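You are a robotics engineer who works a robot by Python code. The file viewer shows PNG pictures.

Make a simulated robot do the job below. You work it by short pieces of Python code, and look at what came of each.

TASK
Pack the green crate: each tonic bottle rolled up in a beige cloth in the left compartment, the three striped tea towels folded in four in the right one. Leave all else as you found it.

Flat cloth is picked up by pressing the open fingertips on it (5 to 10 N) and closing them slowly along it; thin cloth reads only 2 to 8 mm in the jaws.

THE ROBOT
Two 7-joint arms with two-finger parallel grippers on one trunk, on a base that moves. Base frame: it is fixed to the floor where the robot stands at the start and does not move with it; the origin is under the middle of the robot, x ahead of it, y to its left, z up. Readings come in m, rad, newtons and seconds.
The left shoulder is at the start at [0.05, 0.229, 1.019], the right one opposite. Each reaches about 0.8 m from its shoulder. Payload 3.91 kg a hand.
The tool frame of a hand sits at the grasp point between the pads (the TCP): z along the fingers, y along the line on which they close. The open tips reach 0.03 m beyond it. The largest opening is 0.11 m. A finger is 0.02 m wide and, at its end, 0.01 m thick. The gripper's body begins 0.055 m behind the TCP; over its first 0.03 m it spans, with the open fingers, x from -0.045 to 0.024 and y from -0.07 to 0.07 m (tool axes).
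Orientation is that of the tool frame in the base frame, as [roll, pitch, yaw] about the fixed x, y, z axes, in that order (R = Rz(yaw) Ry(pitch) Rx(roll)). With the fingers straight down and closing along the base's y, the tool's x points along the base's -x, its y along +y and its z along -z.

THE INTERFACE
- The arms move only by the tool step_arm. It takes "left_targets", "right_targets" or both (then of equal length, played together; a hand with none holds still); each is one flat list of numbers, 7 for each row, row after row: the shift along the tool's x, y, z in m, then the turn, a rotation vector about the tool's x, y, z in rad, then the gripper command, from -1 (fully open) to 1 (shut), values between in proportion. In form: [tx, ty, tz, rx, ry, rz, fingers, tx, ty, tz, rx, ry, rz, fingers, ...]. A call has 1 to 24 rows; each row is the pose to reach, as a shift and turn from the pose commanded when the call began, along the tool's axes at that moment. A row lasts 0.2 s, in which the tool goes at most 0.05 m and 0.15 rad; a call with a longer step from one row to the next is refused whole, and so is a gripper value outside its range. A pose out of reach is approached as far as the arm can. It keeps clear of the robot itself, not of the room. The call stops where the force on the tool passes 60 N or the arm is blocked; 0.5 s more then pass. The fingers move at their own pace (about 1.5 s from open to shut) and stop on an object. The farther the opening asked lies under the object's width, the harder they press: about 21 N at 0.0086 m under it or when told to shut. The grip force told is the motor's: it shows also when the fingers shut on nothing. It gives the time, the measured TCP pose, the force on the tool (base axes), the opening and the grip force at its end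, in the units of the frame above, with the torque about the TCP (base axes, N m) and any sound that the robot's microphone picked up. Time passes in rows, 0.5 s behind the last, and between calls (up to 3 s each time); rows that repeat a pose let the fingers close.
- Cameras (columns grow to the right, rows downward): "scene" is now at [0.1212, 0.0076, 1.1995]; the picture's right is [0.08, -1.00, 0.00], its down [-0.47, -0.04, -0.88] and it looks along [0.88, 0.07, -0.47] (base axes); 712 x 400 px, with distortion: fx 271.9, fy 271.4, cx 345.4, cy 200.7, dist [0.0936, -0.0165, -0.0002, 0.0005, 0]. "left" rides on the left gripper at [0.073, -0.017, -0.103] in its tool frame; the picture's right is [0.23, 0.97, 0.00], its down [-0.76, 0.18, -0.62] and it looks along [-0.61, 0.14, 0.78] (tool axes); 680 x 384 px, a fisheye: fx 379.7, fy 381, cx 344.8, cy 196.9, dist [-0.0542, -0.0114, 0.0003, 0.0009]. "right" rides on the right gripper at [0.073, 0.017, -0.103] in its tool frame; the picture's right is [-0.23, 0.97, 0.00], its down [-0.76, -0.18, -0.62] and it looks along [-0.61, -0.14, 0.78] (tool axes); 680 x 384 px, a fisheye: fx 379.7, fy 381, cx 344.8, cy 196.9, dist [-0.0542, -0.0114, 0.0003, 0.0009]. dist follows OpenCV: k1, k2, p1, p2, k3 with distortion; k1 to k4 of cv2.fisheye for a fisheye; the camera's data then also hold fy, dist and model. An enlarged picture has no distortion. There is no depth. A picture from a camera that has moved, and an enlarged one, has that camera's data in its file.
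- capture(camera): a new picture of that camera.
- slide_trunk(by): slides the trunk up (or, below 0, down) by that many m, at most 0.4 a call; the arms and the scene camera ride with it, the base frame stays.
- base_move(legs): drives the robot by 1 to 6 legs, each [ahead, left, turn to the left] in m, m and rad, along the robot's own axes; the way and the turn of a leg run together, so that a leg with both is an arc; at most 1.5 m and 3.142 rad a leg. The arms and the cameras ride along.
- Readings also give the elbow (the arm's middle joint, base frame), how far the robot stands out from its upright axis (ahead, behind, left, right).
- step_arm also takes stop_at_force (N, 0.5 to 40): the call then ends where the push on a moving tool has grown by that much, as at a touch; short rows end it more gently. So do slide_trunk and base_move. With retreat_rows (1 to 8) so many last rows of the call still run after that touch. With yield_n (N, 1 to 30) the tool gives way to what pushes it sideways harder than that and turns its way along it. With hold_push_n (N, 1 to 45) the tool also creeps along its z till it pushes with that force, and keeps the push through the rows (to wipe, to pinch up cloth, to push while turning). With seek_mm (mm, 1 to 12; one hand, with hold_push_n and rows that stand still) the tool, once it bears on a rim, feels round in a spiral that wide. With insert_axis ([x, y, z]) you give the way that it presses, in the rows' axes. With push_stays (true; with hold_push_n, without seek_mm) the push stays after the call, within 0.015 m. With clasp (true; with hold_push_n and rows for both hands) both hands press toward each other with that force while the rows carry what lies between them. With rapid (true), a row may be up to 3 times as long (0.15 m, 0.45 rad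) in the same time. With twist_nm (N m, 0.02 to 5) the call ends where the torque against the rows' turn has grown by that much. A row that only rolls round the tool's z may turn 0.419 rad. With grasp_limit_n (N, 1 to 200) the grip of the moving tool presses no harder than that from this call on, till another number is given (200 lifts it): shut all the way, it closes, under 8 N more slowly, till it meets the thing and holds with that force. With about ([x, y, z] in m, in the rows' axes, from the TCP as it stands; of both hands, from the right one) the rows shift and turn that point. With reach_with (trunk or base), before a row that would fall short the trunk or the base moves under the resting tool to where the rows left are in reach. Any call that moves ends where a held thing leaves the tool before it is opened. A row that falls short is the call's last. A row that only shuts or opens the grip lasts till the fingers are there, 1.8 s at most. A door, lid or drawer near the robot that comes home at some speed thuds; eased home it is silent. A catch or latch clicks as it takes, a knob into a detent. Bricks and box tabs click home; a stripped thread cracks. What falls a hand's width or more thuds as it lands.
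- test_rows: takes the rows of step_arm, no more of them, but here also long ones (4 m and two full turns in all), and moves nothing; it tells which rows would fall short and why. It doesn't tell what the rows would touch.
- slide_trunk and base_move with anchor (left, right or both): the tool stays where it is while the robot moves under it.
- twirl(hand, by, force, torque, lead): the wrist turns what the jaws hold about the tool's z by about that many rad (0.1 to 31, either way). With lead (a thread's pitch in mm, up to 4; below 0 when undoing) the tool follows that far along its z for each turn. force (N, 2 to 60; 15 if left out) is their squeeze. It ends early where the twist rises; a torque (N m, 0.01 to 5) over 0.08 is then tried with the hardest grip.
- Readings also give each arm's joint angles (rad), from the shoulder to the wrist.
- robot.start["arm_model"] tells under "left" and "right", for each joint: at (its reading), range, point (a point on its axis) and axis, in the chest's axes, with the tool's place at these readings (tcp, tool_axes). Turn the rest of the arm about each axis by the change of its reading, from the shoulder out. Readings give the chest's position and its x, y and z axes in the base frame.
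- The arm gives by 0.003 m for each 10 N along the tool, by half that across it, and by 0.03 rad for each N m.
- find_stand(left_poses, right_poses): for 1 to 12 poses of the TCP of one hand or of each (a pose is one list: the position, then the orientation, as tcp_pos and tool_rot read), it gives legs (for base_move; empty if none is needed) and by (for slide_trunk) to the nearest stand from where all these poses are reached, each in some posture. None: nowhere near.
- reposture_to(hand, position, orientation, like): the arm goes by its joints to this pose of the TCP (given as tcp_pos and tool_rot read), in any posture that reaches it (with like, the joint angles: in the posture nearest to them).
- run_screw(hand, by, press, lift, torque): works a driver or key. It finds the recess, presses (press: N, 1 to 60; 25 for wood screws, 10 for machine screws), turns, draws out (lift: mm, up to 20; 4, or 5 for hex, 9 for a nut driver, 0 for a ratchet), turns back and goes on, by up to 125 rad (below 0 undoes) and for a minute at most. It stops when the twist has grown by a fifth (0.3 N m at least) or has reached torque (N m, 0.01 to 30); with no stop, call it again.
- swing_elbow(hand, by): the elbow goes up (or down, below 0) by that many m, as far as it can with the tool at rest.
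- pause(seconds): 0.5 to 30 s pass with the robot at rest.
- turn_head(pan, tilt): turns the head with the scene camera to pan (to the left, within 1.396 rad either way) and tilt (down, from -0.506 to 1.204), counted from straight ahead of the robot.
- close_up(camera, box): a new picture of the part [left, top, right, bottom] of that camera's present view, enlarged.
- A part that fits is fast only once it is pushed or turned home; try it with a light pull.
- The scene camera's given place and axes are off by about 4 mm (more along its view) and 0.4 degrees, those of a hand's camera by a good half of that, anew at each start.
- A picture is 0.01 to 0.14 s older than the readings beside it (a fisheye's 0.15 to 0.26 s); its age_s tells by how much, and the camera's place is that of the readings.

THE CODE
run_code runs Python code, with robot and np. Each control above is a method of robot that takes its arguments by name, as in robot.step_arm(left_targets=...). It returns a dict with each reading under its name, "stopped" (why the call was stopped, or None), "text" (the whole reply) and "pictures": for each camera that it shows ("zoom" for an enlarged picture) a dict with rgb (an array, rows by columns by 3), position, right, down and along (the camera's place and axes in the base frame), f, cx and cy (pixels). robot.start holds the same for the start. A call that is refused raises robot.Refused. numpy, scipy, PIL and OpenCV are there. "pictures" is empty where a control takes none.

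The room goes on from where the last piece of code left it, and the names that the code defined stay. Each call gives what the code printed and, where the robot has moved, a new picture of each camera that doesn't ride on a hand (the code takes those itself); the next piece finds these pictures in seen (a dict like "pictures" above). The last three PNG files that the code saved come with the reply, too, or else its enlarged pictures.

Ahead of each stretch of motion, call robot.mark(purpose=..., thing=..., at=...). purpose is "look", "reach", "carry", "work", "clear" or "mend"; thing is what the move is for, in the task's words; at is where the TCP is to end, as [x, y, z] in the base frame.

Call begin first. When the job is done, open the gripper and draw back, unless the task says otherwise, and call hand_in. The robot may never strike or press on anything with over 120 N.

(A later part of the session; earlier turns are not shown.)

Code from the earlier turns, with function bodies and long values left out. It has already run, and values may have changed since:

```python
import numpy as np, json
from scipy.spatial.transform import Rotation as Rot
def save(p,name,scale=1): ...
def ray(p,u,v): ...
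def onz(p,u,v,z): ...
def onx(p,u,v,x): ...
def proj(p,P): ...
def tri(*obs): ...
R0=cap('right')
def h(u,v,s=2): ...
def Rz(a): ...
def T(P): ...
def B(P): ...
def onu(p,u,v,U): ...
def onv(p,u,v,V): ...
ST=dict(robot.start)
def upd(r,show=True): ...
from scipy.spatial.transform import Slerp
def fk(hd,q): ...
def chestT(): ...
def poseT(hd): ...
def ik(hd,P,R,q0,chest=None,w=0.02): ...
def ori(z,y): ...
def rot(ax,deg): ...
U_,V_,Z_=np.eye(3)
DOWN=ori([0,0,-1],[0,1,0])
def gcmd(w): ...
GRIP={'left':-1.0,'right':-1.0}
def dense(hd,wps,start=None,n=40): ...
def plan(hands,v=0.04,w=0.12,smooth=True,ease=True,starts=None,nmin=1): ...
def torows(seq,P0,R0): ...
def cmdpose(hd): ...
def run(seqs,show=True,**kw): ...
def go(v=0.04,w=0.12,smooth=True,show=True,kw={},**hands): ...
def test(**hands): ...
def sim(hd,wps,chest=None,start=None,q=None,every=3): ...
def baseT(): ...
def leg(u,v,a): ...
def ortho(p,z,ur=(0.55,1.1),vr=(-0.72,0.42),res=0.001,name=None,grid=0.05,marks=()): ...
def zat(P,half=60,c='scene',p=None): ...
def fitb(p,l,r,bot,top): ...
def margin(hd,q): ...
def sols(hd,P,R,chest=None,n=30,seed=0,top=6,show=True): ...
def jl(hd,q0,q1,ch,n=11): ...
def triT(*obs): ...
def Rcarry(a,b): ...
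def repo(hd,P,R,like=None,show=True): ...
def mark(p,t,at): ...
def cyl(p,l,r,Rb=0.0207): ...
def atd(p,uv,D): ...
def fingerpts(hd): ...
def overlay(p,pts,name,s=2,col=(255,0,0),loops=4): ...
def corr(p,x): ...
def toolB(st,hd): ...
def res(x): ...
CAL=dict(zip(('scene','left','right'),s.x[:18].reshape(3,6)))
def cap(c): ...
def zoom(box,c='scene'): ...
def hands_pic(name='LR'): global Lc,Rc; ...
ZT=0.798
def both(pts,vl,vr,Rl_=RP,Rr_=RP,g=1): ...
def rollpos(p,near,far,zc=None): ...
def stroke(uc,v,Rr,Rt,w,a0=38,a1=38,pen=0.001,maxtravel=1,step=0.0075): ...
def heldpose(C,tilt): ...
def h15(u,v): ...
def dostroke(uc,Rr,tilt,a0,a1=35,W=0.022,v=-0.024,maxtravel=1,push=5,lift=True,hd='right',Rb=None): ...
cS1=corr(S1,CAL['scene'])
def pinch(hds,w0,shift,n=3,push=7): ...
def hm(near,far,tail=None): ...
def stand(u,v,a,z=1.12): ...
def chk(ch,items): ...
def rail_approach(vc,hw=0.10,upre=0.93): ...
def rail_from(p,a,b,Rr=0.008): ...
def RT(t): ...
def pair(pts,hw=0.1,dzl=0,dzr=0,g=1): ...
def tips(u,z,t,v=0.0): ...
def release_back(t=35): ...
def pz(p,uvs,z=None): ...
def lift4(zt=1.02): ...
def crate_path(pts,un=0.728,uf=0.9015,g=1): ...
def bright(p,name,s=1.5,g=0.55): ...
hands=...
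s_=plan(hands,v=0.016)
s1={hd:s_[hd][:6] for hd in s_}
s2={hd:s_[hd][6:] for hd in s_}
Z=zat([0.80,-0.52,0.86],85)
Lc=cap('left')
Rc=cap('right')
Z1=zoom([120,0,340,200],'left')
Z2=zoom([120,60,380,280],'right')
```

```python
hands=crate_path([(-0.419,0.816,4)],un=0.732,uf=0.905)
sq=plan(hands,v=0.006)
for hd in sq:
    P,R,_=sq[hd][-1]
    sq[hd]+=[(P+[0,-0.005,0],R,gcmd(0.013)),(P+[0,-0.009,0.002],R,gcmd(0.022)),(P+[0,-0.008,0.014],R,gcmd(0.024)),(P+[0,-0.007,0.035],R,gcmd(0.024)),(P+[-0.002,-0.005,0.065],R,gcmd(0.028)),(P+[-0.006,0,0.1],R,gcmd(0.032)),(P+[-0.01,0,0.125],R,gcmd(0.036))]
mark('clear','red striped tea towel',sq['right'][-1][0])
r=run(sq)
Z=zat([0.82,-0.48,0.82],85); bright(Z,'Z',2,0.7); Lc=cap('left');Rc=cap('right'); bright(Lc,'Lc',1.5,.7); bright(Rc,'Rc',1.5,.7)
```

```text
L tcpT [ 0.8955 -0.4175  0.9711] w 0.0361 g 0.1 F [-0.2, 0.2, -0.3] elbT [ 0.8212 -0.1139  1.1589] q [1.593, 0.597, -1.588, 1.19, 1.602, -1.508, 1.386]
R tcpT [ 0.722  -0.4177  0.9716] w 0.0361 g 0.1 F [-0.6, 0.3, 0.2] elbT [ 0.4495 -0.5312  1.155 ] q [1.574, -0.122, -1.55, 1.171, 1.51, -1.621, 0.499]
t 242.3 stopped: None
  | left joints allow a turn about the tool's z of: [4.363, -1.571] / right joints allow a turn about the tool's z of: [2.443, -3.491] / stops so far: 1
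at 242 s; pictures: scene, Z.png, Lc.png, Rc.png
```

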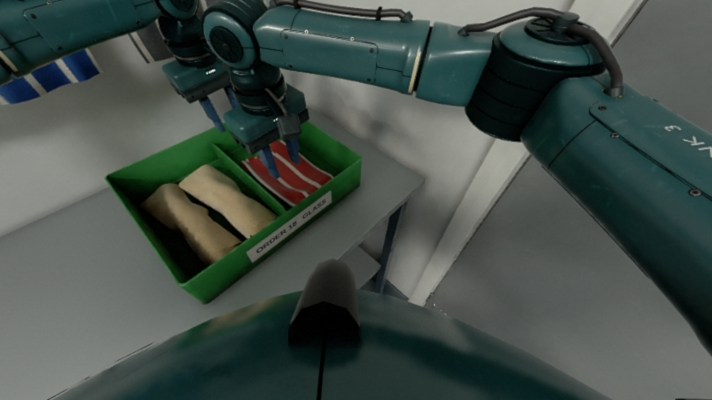

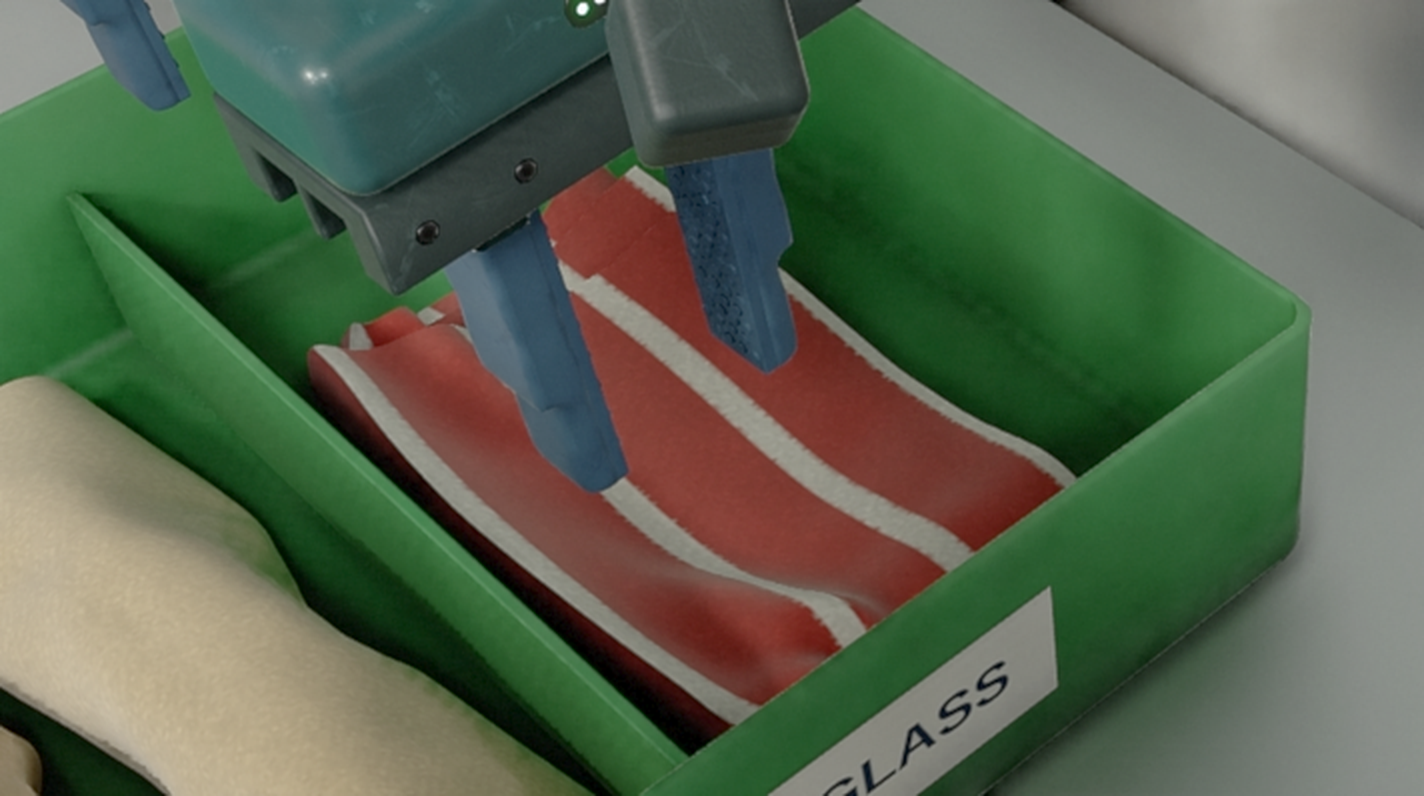

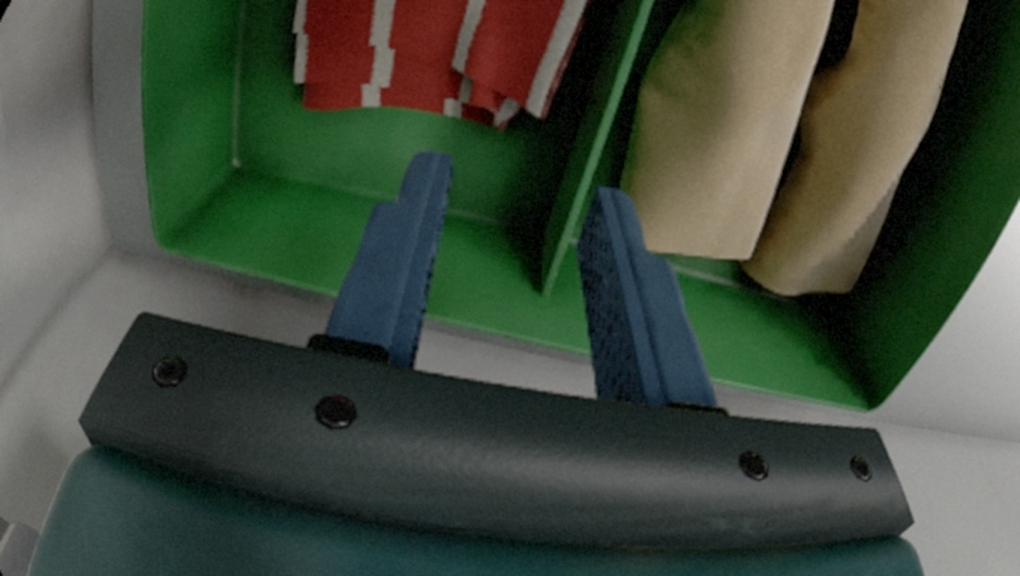

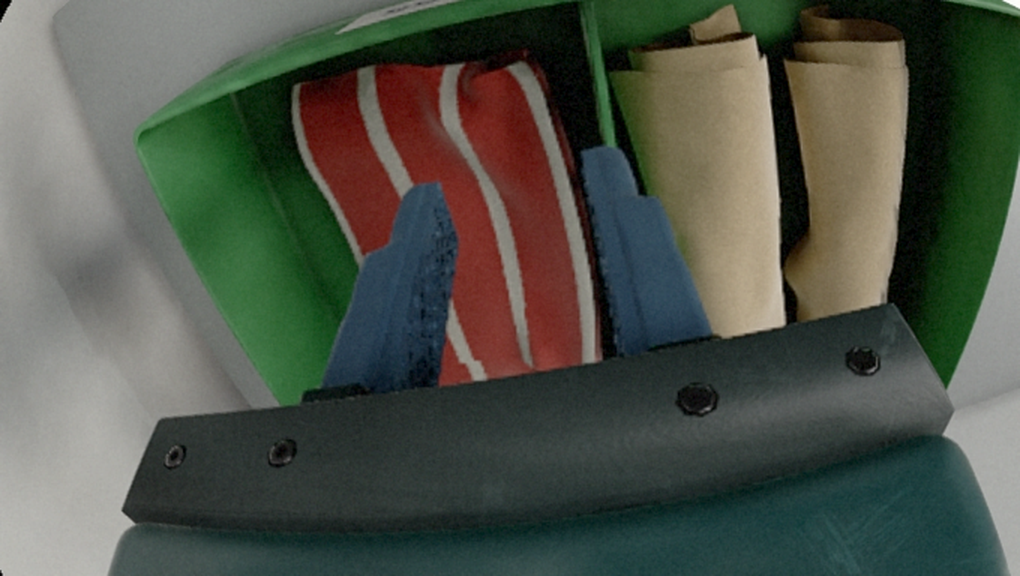

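```python
print('spine far end',triT((Z,*h(322,348)),(Lc,*h(537,115,1.5))))
print('free corner 2nd layer',triT((Z,*h(636,166)),(Lc,*h(293,81,1.5))))
print('stripe end',triT((Z,*h(592,277)),(Lc,*h(380,46,1.5))))
print('ridge',triT((Z,*h(452,323)),(Lc,*h(457,70,1.5))))
print('near',triT((Z,*h(815,600)),(Rc,*h(450,122,1.5))), pz(Rc,np.array([(293,85),(528,55)])/1.5,0.82))
```

```text
spine far end (array([ 0.9122, -0.4143,  0.825 ]), [0.0009, 0.0009])
free corner 2nd layer (array([ 0.9206, -0.5355,  0.8177]), [0.0029, 0.0029])
stripe end (array([ 0.8986, -0.4968,  0.8077]), [0.0005, 0.0005])
ridge (array([ 0.9027, -0.4533,  0.8159]), [0.0033, 0.0033])
near (array([ 0.7432, -0.4619,  0.8126]), [0.005, 0.005]) [[ 0.6977 -0.5369  0.82  ]
 [ 0.714  -0.4205  0.82  ]]
at 242 s; pictures: none, as the robot has not moved
```

```python
def back_to_now(P,R,tgt):
    """pose that becomes (P,R) after the base has gone to tgt=(u,v,yaw deg)"""
    u0,v0,a0=baseT(); M=Rz(a0-np.radians(tgt[2])); p=M@(np.array(P)-[tgt[0],tgt[1],0])+[u0,v0,0]; return p,M@R
PITCH=112; RG=RT(PITCH)
def railpose(v,zr,ur,d): # tips d beyond the rail's middle
    return np.array([ur,v,zr])+(d-0.03)*RG[:,2]
SB=(0.31,-0.09,-27); VB=-0.177
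def to_prerail(vc,tgt):
    hands={}
    for hd,s,zr in(('left',1,1.2645),('right',-1,1.2705)):
        E,RE=back_to_now(railpose(vc+s*0.1,zr,1.004,-0.055),RG,tgt); P,R=poseT(hd)
        sl=Slerp([0,1],Rot.from_matrix([R,RE]))
        m=(P+E)/2; m[0]=min(m[0],0.86); m[2]=P[2]+0.45*(E[2]-P[2])
        hands[hd]=[(m,sl(0.5).as_matrix(),gcmd(0.038)),(E,RE,gcmd(0.038))]
    return hands
hands=to_prerail(VB,SB)
for hd in hands: print(hd,hands[hd][-1][0]); sim(hd,hands[hd],every=4)
t=test(**hands)
S_3=stand(0.29,0.26,-45,1.154); it=[]
for hd,vt in(('left',0.125),('right',-0.085)):
    it+=[('touch',hd,[0.86,vt,1.05],RT(48)),('mid',hd,[0.76,vt,0.95],RT(40)),('laid',hd,[0.64,vt,0.835],RT(35)),('rel',hd,[0.60,vt,0.87],RT(30)),('pinch',hd,[0.83 if hd=='left' else 0.66,0.02,0.83],DOWN)]
chk(S_3,it)
```

```text
left [ 0.9125 -0.34    1.2327]
0 P [ 0.892 -0.416  0.977] q [ 1.62  0.59 -1.61  1.23  1.57 -1.53  1.39] err 0.000 0.00 elb [ 0.82 -0.12  1.17] wr [ 0.88 -0.41  1.17]
4 P [ 0.87  -0.401  1.019] q [ 1.77  0.53 -1.75  1.44  1.36 -1.72  1.41] err 0.000 0.00 elb [ 0.81 -0.13  1.2 ] wr [ 0.8  -0.43  1.19]
8 P [ 0.861 -0.386  1.065] q [ 1.9   0.46 -1.91  1.63  1.17 -1.89  1.32] err 0.000 0.00 elb [ 0.8  -0.14  1.24] wr [ 0.73 -0.43  1.19]
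12 P [ 0.862 -0.371  1.115] q [ 2.05  0.43 -2.09  1.82  0.94 -1.97  1.16] err 0.000 0.00 elb [ 0.78 -0.14  1.28] wr [ 0.69 -0.4   1.17]
16 P [ 0.879 -0.356  1.168] q [ 2.24  0.44 -2.35  2.    0.64 -1.92  0.96] err 0.000 0.00 elb [ 0.77 -0.12  1.32] wr [ 0.69 -0.36  1.16]
20 P [ 0.908 -0.342  1.226] q [ 2.37  0.64 -2.54  2.1   0.1  -1.74  0.63] err 0.000 0.00 elb [ 0.78 -0.04  1.33] wr [ 0.74 -0.29  1.16]
21 P [ 0.912 -0.34   1.233] q [ 2.37  0.69 -2.54  2.11  0.02 -1.7   0.58] err 0.000 0.00 elb [ 0.78 -0.03  1.32] wr [ 0.75 -0.28  1.16]
right [ 0.849  -0.5296  1.2387]
0 P [ 0.725 -0.421  0.977] q [ 1.57 -0.09 -1.53  1.2   1.51 -1.59  0.53] err 0.000 0.00 elb [ 0.44 -0.54  1.15] wr [ 0.72 -0.42  1.17]
4 P [ 0.75  -0.442  1.021] q [ 1.52  0.11 -1.37  1.38  1.45 -1.31  0.73] err 0.000 0.00 elb [ 0.4  -0.59  1.14] wr [ 0.67 -0.47  1.19]
8 P [ 0.774 -0.463  1.068] q [ 1.42  0.24 -1.25  1.51  1.31 -1.    0.96] err 0.000 0.00 elb [ 0.37 -0.61  1.11] wr [ 0.64 -0.51  1.19]
12 P [ 0.798 -0.485  1.118] q [ 1.28  0.27 -1.11  1.58  0.97 -0.72  1.31] err 0.000 0.00 elb [ 0.35 -0.61  1.08] wr [ 0.62 -0.52  1.18]
16 P [ 0.822 -0.506  1.173] q [ 1.05  0.08 -0.83  1.55  0.42 -0.59  1.65] err 0.000 0.00 elb [ 0.38 -0.56  1.01] wr [ 0.63 -0.51  1.16]
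20 P [ 0.846 -0.527  1.232] q [ 0.87 -0.35 -0.43  1.37 -0.19 -0.38  1.81] err 0.000 0.00 elb [ 0.44 -0.44  0.98] wr [ 0.68 -0.48  1.17]
21 P [ 0.849 -0.53   1.239] q [ 0.89 -0.37 -0.43  1.34 -0.34 -0.36  1.97] err 0.000 0.00 elb [ 0.44 -0.44  0.99] wr [ 0.68 -0.47  1.17]
TEST: left hand would fall short: row 1 (row 1: the arm would meet the other arm; short by 0.037 m and 0.367 rad; another posture of the arm reaches the last pose; with reach_with the robot looks for a place from which the rows are in reach)
right hand would fall short: row 1, 2 (row 1: the arm would meet the other arm; short by 0.042 m and 0.349 rad; another posture of the arm reaches the last pose; with reach_with the robot looks for a place from which the rows are in reach)
  touch    l [ 1.98  0.9  -1.98  2.05  0.96 -1.66  0.34] err 0.000 0.00 elb [0.79 0.41 1.23] wr [0.72 0.12 1.18]
  mid      l [ 1.77  0.76 -2.    2.22  0.96 -1.7   0.71] err 0.000 0.00 elb [0.79 0.36 1.19] wr [0.64 0.12 1.1 ]
  laid     l [ 1.41  0.45 -2.06  2.2   0.83 -1.77  1.11] err 0.000 0.00 elb [0.77 0.27 1.1 ] wr [0.53 0.12 0.99]
  rel      l [ 1.44  0.4  -1.93  2.29  0.99 -1.83  1.16] err 0.000 0.00 elb [0.77 0.26 1.11] wr [0.51 0.12 1.03]
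  pinch    l [ 1.28  0.58 -1.52  1.24  1.37 -1.39  1.46] err 0.000 0.00 elb [0.78 0.31 1.08] wr [0.83 0.02 1.02]
  touch    r [ 1.49 -0.14 -1.29  0.82  1.18 -0.9   1.75] err 0.000 0.00 elb [ 0.42 -0.11  1.14] wr [ 0.72 -0.09  1.18]
  mid      r [ 1.32  0.18 -1.4   1.36  1.03 -0.99  2.01] err 0.000 0.00 elb [ 0.35 -0.17  1.08] wr [ 0.64 -0.09  1.1 ]
  laid     r [ 1.1   0.47 -1.51  1.72  0.81 -0.95  2.16] err 0.000 0.00 elb [ 0.26 -0.2   1.03] wr [ 0.53 -0.09  0.99]
  rel      r [ 1.17  0.56 -1.49  1.89  0.92 -1.1   2.17] err 0.000 0.00 elb [ 0.24 -0.22  1.05] wr [ 0.5  -0.09  1.03]
  pinch    r [ 1.27 -0.05 -1.62  1.26  1.29 -1.45  0.55] err 0.000 0.00 elb [ 0.4  -0.12  1.06] wr [0.66 0.02 1.02]
at 242 s; pictures: scene
```

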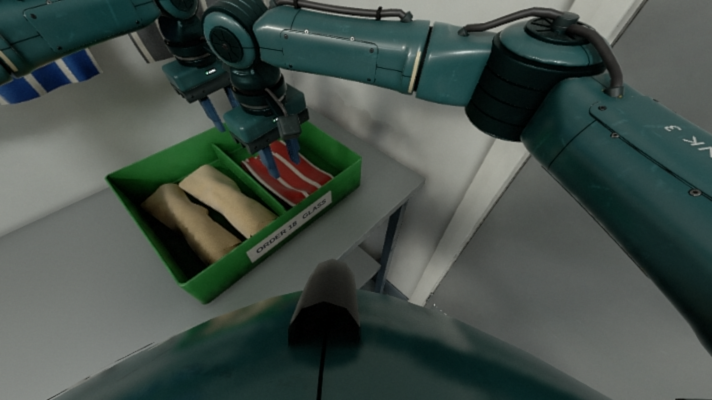

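```python
PITCH=110; RG=RT(PITCH)
def to_prerail(vc,tgt,gap=0.055):
    hands={}
    for hd,s,zr in(('left',1,1.2645),('right',-1,1.2705)):
        E,RE=back_to_now(railpose(vc+s*0.1,zr,1.004,-gap),RG,tgt); P,R=poseT(hd)
        sl=Slerp([0,1],Rot.from_matrix([R,RE]))
        if hd=='left': m1=np.array([0.875,-0.315,1.02]); m2=np.array([0.875,-0.30,1.12]); f=(0.17,0.55)
        else: m1=np.array([0.735,-0.455,1.02]); m2=np.array([0.785,-0.51,1.125]); f=(0.2,0.58)
        hands[hd]=[(m1,sl(f[0]).as_matrix(),gcmd(0.038)),(m2,sl(f[1]).as_matrix(),gcmd(0.038)),(E,RE,gcmd(0.038))]
    return hands
hands=to_prerail(VB,SB); t=test(**hands)
```

```text
TEST: every row is in reach
at 242 s; pictures: scene
```

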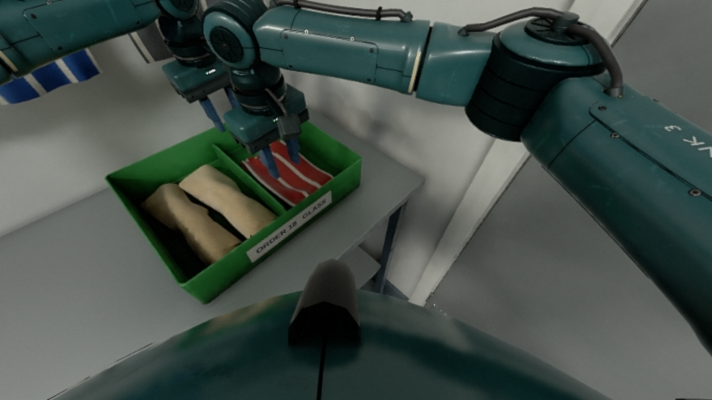

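```python
print([T(onz(cS1,*h(*uv),0)) for uv in [(993,603),(1010,628),(1020,634),(1100,760),(965,553)]])
S=cap('scene'); print([onu(S,u,v,U) for (u,v),U in [((518,93),0.50),((558,102),0.41)]])
cR0=corr(R0,CAL['right']); print([T(onz(cR0,*h(*uv),0)) for uv in [(640,175),(654,200),(652,240),(630,175),(560,10)]])
hands['right'][0]=(np.array([0.75,-0.45,1.02]),)+hands['right'][0][1:]; hands['right'][1]=(np.array([0.81,-0.50,1.125]),)+hands['right'][1][1:]
sim('right',hands['right'],every=3); t=test(**hands)
```

```text
[array([ 0.4728, -0.7051,  0.    ]), array([ 0.4221, -0.7123,  0.    ]), array([ 0.4092, -0.7253,  0.    ]), array([ 0.2017, -0.7428,  0.    ]), array([ 0.5838, -0.702 ,  0.    ])]
[array([ 0.5   , -0.8021,  1.0036]), array([ 0.41  , -0.4403,  1.1924])]
[array([ 0.4072, -0.7053,  0.    ]), array([ 0.4572, -0.7008,  0.    ]), array([ 0.5249, -0.7318,  0.    ]), array([ 0.4012, -0.7204,  0.    ]), array([ 0.1011, -0.7128,  0.    ])]
0 P [ 0.726 -0.422  0.978] q [ 1.57 -0.09 -1.53  1.2   1.51 -1.59  0.52] err 0.000 0.00 elb [ 0.44 -0.54  1.16] wr [ 0.72 -0.42  1.17]
3 P [ 0.745 -0.445  1.012] q [ 1.54  0.07 -1.41  1.31  1.48 -1.39  0.65] err 0.000 0.00 elb [ 0.41 -0.58  1.15] wr [ 0.69 -0.47  1.19]
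6 P [ 0.768 -0.466  1.05 ] q [ 1.49  0.18 -1.3   1.39  1.42 -1.17  0.79] err 0.000 0.00 elb [ 0.38 -0.6   1.13] wr [ 0.66 -0.51  1.2 ]
9 P [ 0.792 -0.486  1.09 ] q [ 1.43  0.24 -1.21  1.43  1.32 -0.94  0.96] err 0.000 0.00 elb [ 0.37 -0.61  1.12] wr [ 0.65 -0.53  1.2 ]
12 P [ 0.812 -0.502  1.13 ] q [ 1.34  0.24 -1.12  1.47  1.08 -0.72  1.24] err 0.000 0.00 elb [ 0.36 -0.61  1.09] wr [ 0.64 -0.53  1.19]
15 P [ 0.827 -0.514  1.169] q [ 1.18  0.15 -0.93  1.49  0.64 -0.61  1.56] err 0.000 0.00 elb [ 0.38 -0.58  1.05] wr [ 0.64 -0.52  1.18]
18 P [ 0.84  -0.524  1.209] q [ 1.   -0.09 -0.67  1.45  0.16 -0.54  1.77] err 0.000 0.00 elb [ 0.41 -0.52  1.  ] wr [ 0.65 -0.5   1.18]
21 P [ 0.848 -0.529  1.241] q [ 0.9  -0.37 -0.43  1.36 -0.29 -0.41  1.93] err 0.000 0.00 elb [ 0.44 -0.44  0.99] wr [ 0.68 -0.47  1.18]
TEST: every row is in reach
at 242 s; pictures: scene
```

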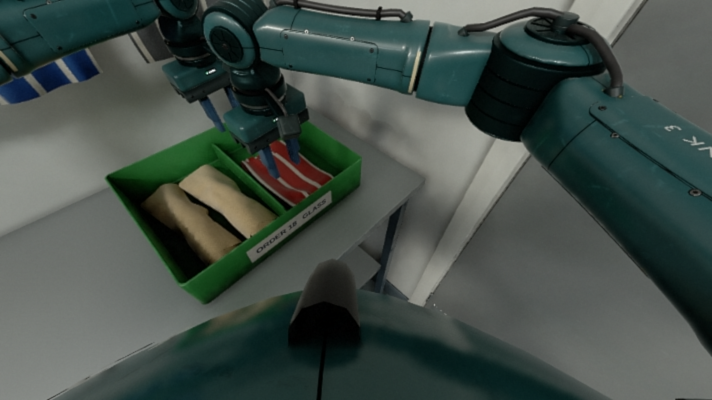

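```python
h2={hd:list(hands[hd]) for hd in hands}
h2['right'][0]=(np.array([0.748,-0.44,1.02]),)+h2['right'][0][1:]; h2['right'][1]=(np.array([0.81,-0.488,1.125]),)+h2['right'][1][1:]
t=test(**h2)
if 'every row' in t['text']: hands=h2
mark('reach','blue striped tea towel',railpose(VB-0.1,1.2705,1.003,0.008))
r=go(**hands)
if not r['stopped']:
    r=upd(robot.base_move(legs=[leg(SB[0],SB[1],np.radians(SB[2]))])); print(baseT())
Lc=cap('left');Rc=cap('right'); save(Lc,'Lc',2); save(Rc,'Rc',2)
```

```text
TEST: every row is in reach
L tcpT [ 0.9115 -0.3401  1.2358] w 0.0361 g 0.1 F [0.0, -2.2, 2.6] elbT [ 0.7926 -0.0183  1.3041] q [2.332, 0.759, -2.428, 2.115, 0.016, -1.674, 0.469]
R tcpT [ 0.8482 -0.5275  1.241 ] w 0.0361 g 0.1 F [0.3, -0.9, 0.5] elbT [ 0.4403 -0.4574  0.994 ] q [0.935, -0.307, -0.511, 1.363, -0.337, -0.438, 2.077]
t 247.3 stopped: None
  | left joints allow a turn about the tool's z of: [3.491, -4.538] / right joints allow a turn about the tool's z of: [0.175, -6.283] / stops so far: 1
L tcpT [ 0.9234 -0.0785  1.2353] w 0.0361 g 0.1 F [0.7, -2.1, 3.1] elbT [0.7093 0.1896 1.3041] q [2.332, 0.759, -2.428, 2.115, 0.017, -1.676, 0.471]
R tcpT [ 0.9233 -0.2764  1.2405] w 0.0361 g 0.1 F [0.5, -1.0, 0.9] elbT [ 0.5125 -0.3377  0.994 ] q [0.935, -0.307, -0.51, 1.361, -0.339, -0.438, 2.077]
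t 248.8 stopped: None
  | stops so far: 1
(np.float64(0.31349118012235144), np.float64(-0.09107584743221112), -0.47100000000000003)
at 249 s; pictures: scene, Lc.png, Rc.png
```

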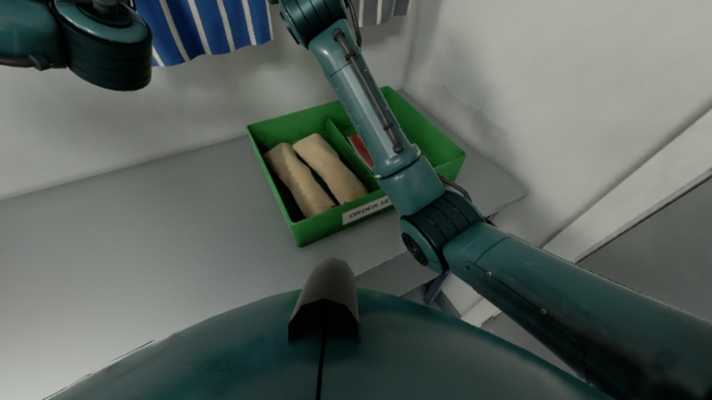

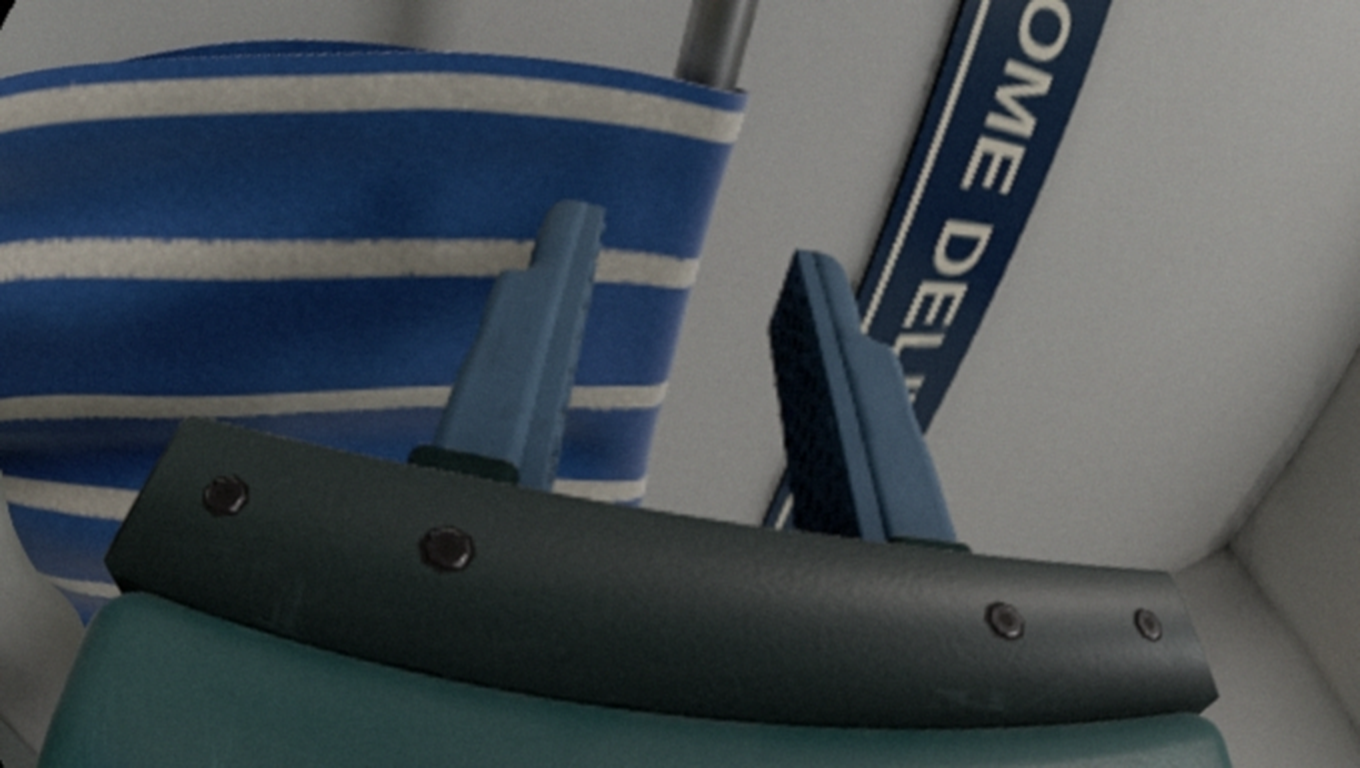

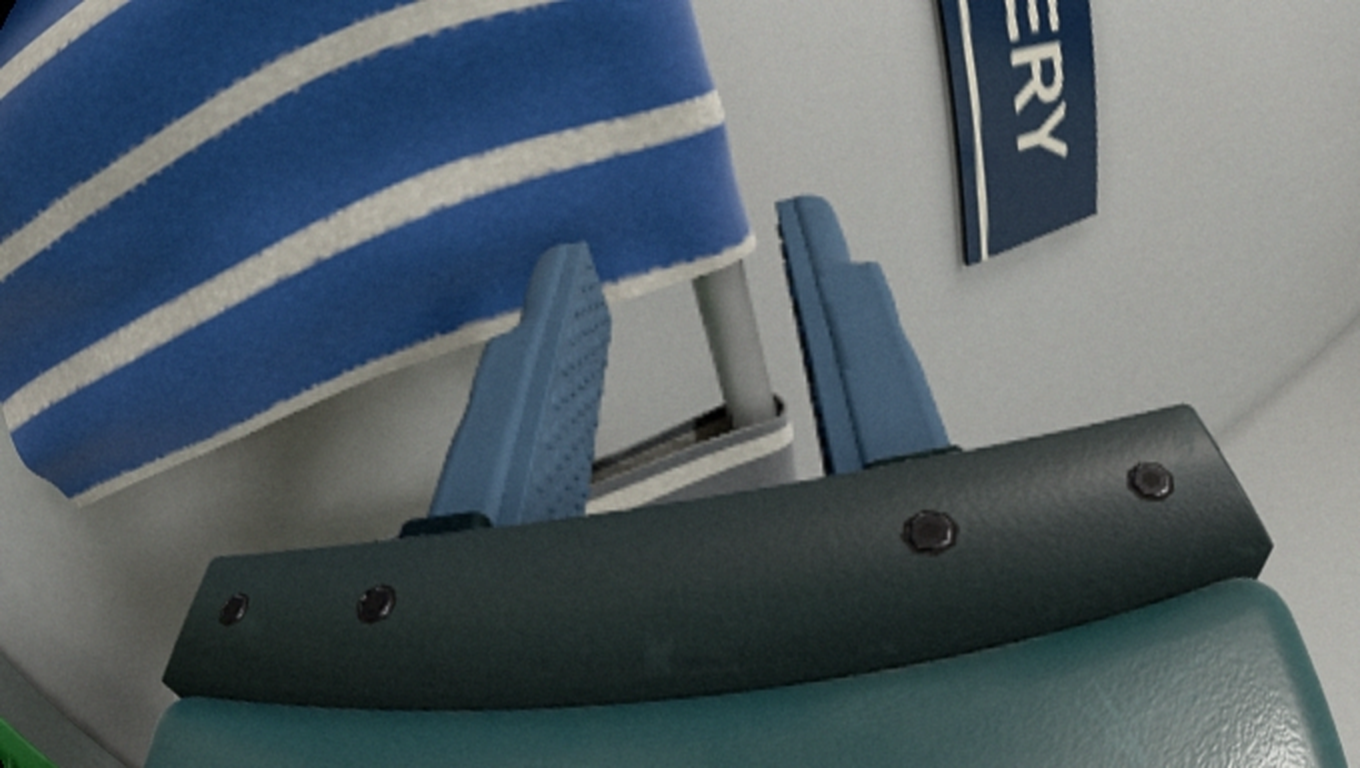

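```python
def rail2(p,a,b,U):
    o,d1=ray(p,*h(*a)); o,d2=ray(p,*h(*b)); o=T(o);d1=T(d1);d2=T(d2)
    a1=np.arctan2(d1[2],d1[0]);a2=np.arctan2(d2[2],d2[0]); am=(a1+a2)/2; ha=abs(a1-a2)/2; D=0.00772/np.sin(ha)
    uu=(o[0]+D*np.cos(am)+U)/2; print('by width u',o[0]+D*np.cos(am)); return uu,o[2]+(uu-o[0])*np.tan(am)
ul,zl=rail2(Lc,(685,35),(747,45),1.0085); ur,zr=rail2(Rc,(708,335),(760,325),1.002); print(ul,zl,ur,zr)
print('edges',onu(Lc,*h(747,93),ul-0.004),onu(Rc,*h(755,240),ur-0.004))
EL=railpose(VB+0.1,zl,ul,0.008); ER=railpose(VB-0.1,zr,ur,0.008); g=gcmd(0.036)
hands=dict(left=[(EL-0.028*RG[:,2],RG,g),(EL,RG,g)],right=[(ER-0.028*RG[:,2],RG,g),(ER,RG,g)])
t=test(**hands)
if 'every row' in t['text'] and abs(zl-1.265)<0.008 and abs(zr-1.27)<0.008: r=go(v=0.016,**hands)
Lc=cap('left');Rc=cap('right'); save(Lc,'Lc',1.5); save(Rc,'Rc',1.5)
```

```text
by width u 1.0062626914910124
by width u 0.9975470276344598
1.007381345745506 1.2634267708276699 0.9997735138172299 1.2706913607706891
edges [ 1.0034 -0.0548  1.2737] [ 0.9958 -0.3024  1.2811]
TEST: every row is in reach
L tcpT [ 0.9858 -0.0755  1.2557] w 0.0361 g 0.0 F [0.1, -2.2, 2.8] elbT [0.7259 0.2076 1.2521] q [2.107, 0.876, -2.135, 1.888, -0.108, -1.449, 0.286]
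R tcpT [ 0.9793 -0.2775  1.2631] w 0.0361 g 0.1 F [0.5, -0.8, 0.4] elbT [ 0.5418 -0.3388  1.057 ] q [1.169, -0.347, -0.51, 0.986, -0.52, -0.302, 2.377]
t 251.1 stopped: None
  | left joints allow a turn about the tool's z of: [3.491, -4.712] / right joints allow a turn about the tool's z of: [0.873, -6.283] / stops so far: 1
at 252 s; pictures: scene, Lc.png, Rc.png
```

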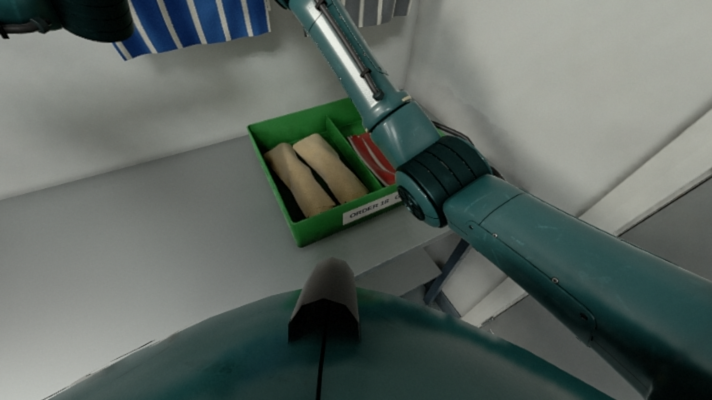

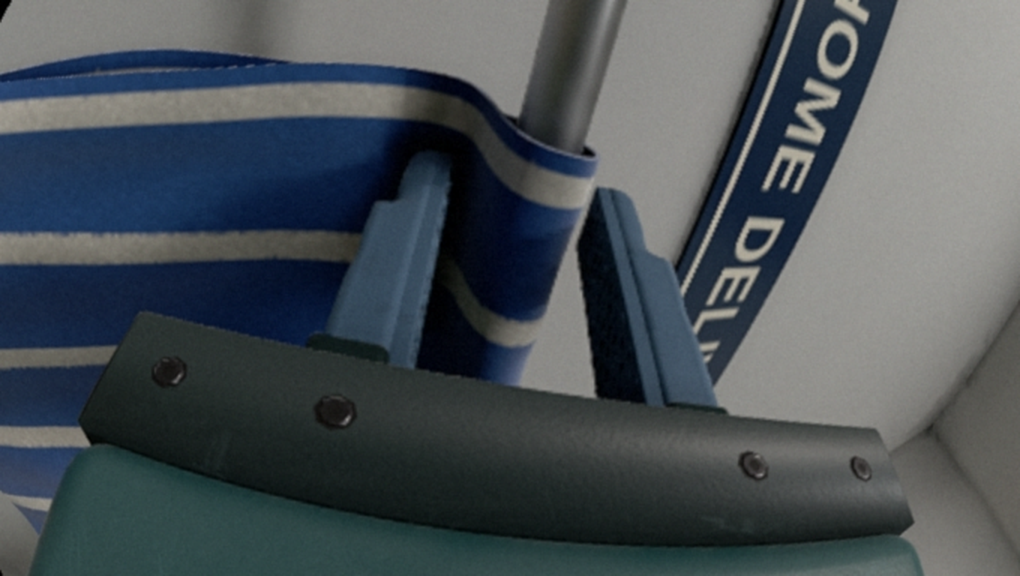

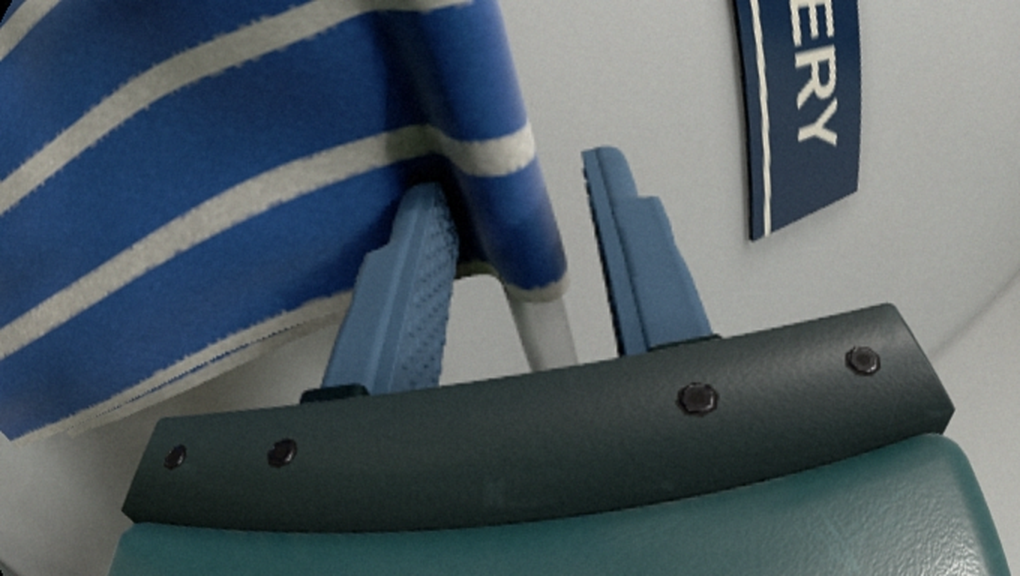

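```python
def take_from_rail(dl,dr):
    PL_,_=poseT('left');PR_,_=poseT('right'); y=RG[:,1]
    run({'left':[(PL_+dl*y,RG,gcmd(0.028))],'right':[(PR_+dr*y,RG,gcmd(0.028))]},show=False)
    r=upd(robot.step_arm(left_targets=[0,0,0,0,0,0,1]*2,right_targets=[0,0,0,0,0,0,1]*2,grasp_limit_n=8,yield_n=3)); GRIP['left']=GRIP['right']=1.0
    if not(0.015<ST['left_width']<0.024 and 0.015<ST['right_width']<0.024): print('odd widths'); return r
    PL_,_=poseT('left');PR_,_=poseT('right'); ds=np.arange(1,12)*0.0025
    return run({'left':[(PL_-d*RG[:,2],RG,1) for d in ds],'right':[(PR_-d*RG[:,2],RG,1) for d in ds]},stop_at_force=16)
mark('work','blue striped tea towel',ER-0.03*RG[:,2])
r=take_from_rail(0.0015,-0.0015)
hands_pic()
```

```text
L tcpT [ 0.9851 -0.0759  1.2574] w 0.0187 g 7.8 F [-0.1, -2.1, 3.1] elbT [0.7267 0.2066 1.2529] q [2.105, 0.871, -2.129, 1.885, -0.11, -1.461, 0.284]
R tcpT [ 0.9794 -0.2772  1.2617] w 0.0198 g 6.4 F [0.5, -1.0, 0.7] elbT [ 0.5421 -0.3368  1.057 ] q [1.168, -0.353, -0.508, 0.986, -0.525, -0.319, 2.374]
t 254.1 stopped: None
  | left joints allow a turn about the tool's z of: [3.491, -4.712] / right joints allow a turn about the tool's z of: [0.873, -6.283] / stops so far: 1
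L tcpT [ 0.9605 -0.0756  1.2477] w 0.0103 g 6.9 F [0.4, -1.9, 2.9] elbT [0.7247 0.2128 1.249 ] q [2.101, 0.897, -2.126, 1.988, -0.119, -1.529, 0.267]
R tcpT [ 0.954  -0.2767  1.2525] w 0.0026 g 9.2 F [0.6, -0.8, 0.7] elbT [ 0.5305 -0.3486  1.0291] q [1.073, -0.298, -0.559, 1.168, -0.471, -0.379, 2.334]
t 257.0 stopped: None
  | left joints allow a turn about the tool's z of: [3.491, -4.712] / right joints allow a turn about the tool's z of: [0.349, -6.283] / stops so far: 1
at 258 s; pictures: scene, LR.png
```

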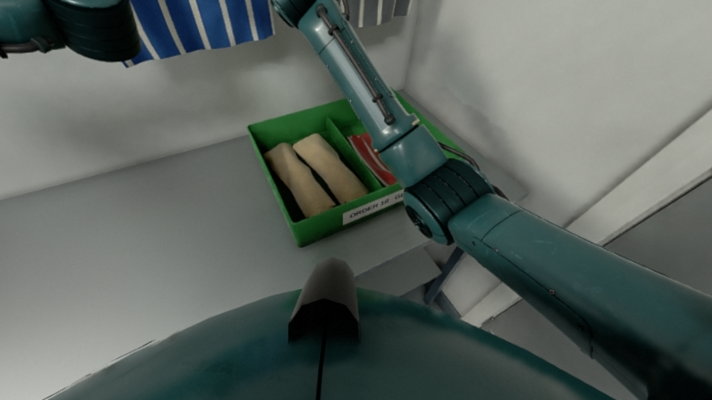

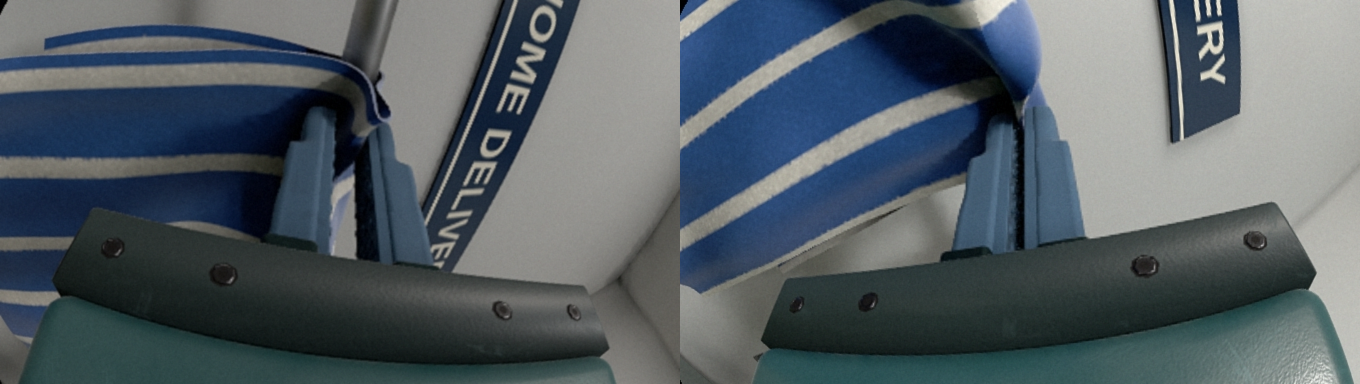

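```python
hands=pair([(0.93,VB,1.265,102),(0.865,VB,1.31,84),(0.785,VB+0.004,1.32,63),(0.775,VB+0.01,1.26,52)],0.1025,-0.003,0.003)
t=test(**hands)
mark('carry','blue striped tea towel',[0.64,-0.085,0.835])
if 'every row' in t['text']:
    r=go(v=0.025,kw=dict(grasp_limit_n=200),**hands)
    if not r['stopped']:
        r=upd(robot.base_move(legs=[leg(0.29,0.26,np.radians(-45))])); print(baseT())
S=cap('scene'); save(S,'S',1.5); hands_pic()
```

```text
TEST: every row is in reach
L tcpT [ 0.7754 -0.0655  1.2587] w 0.0029 g 4.5 F [0.2, -0.5, -0.5] elbT [0.6712 0.228  1.331 ] q [2.525, 0.853, -1.765, 2.173, 1.471, -1.792, 0.042]
R tcpT [ 0.7748 -0.2704  1.2635] w 0.0024 g 21.0 F [0.1, -0.5, 0.1] elbT [ 0.5338 -0.4364  1.1462] q [1.492, -0.038, -0.681, 1.658, 0.688, -1.864, 2.217]
t 261.4 stopped: None
  | left joints allow a turn about the tool's z of: [2.967, -2.967] / right joints allow a turn about the tool's z of: [1.047, -5.585] / stops so far: 1
L tcpT [0.738  0.1454 1.2585] w 0.0029 g 4.6 F [0.0, -0.4, -0.3] elbT [0.728  0.4564 1.331 ] q [2.525, 0.853, -1.765, 2.173, 1.473, -1.794, 0.044]
R tcpT [ 0.6761 -0.0505  1.2632] w 0.0024 g 20.9 F [-0.1, -0.4, 0.1] elbT [ 0.3975 -0.136   1.146 ] q [1.492, -0.038, -0.681, 1.656, 0.688, -1.864, 2.215]
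t 265.0 stopped: None
  | stops so far: 1
(np.float64(0.2843945382625322), np.float64(0.2607901006680298), -0.781)
at 266 s; pictures: scene, S.png, LR.png
```

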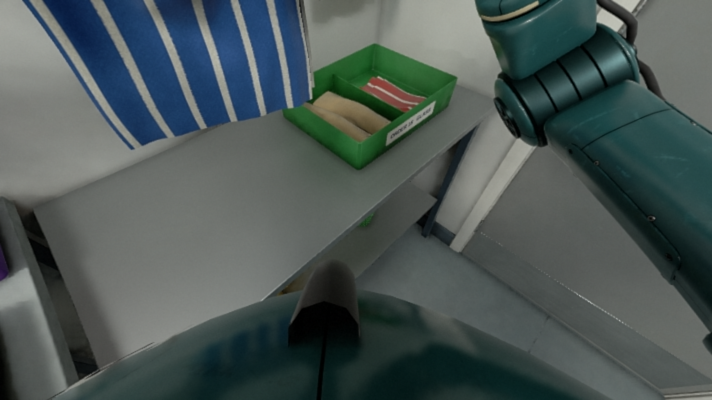

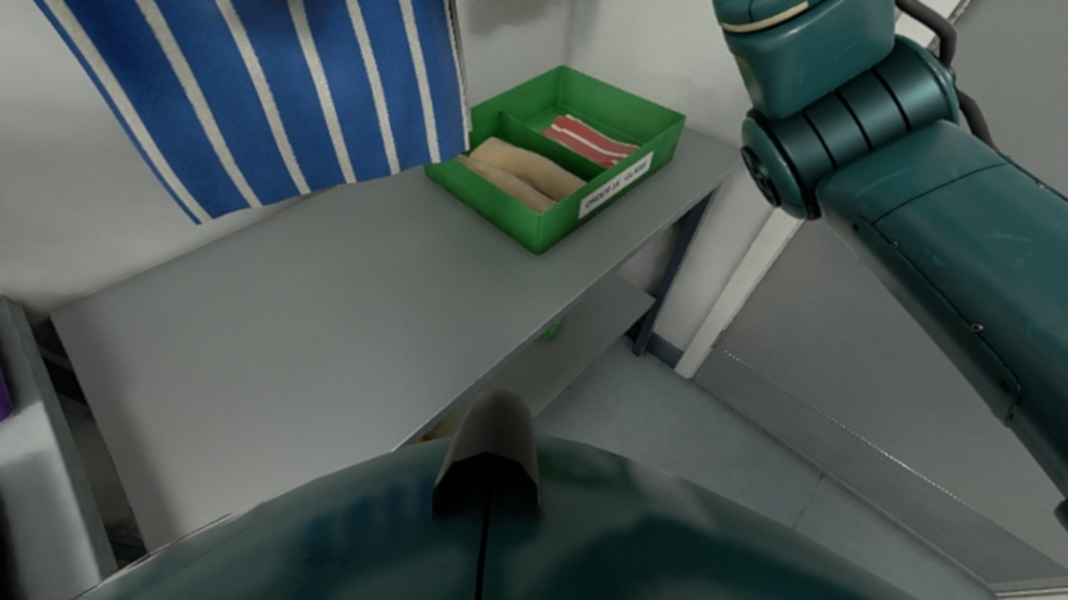

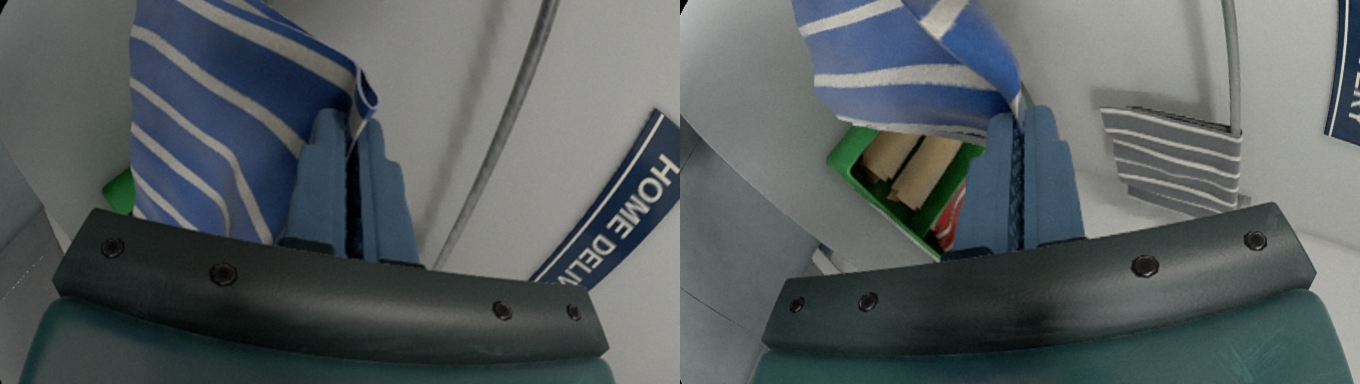

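```python
def laydown(VT=0.02,HW=0.1055):
    h1=pair([tips(0.83,1.14,48,VT+0.012),tips(0.885,1.035,47,VT),tips(0.862,1.0,46,VT),tips(0.79,0.935,42,VT),tips(0.72,0.865,38,VT),tips(0.678,0.818,35,VT),tips(0.658,0.8085,35,VT)],HW)
    # first waypoint: only part of the turn back to square
    c=(h1['left'][0][0]+np.array(h1['right'][0][0]))/2
    for hd in h1:
        P,R,g=h1[hd][0]; h1[hd][0]=(c+rot(Z_,-5)@(np.array(P)-c),rot(Z_,-5)@R,g)
    return h1
VT=0.02; h1=laydown(VT); t=test(**h1)
if 'every row' in t['text']: r=go(v=0.027,**h1)
S=cap('scene'); _=ortho(S,ZT,name='O',vr=(-0.3,0.3),ur=(0.56,1.0),res=0.0006); hands_pic()
```

```text
TEST: every row is in reach
L tcpT [0.6415 0.1255 0.8322] w 0.0029 g 4.3 F [0.3, 0.1, -0.4] elbT [0.7623 0.2621 1.1258] q [1.511, 0.405, -2.157, 2.187, 0.876, -1.674, 1.152]
R tcpT [ 0.6407 -0.0846  0.8333] w 0.0024 g 21.3 F [-0.1, -0.6, 0.5] elbT [ 0.241  -0.1302  0.9259] q [0.667, 0.314, -0.942, 1.696, 0.602, -1.234, 1.782]
t 271.7 stopped: None
  | left joints allow a turn about the tool's z of: [4.363, -2.269] / right joints allow a turn about the tool's z of: [1.745, -6.283] / stops so far: 1
at 272 s; pictures: scene, O.png, LR.png
```

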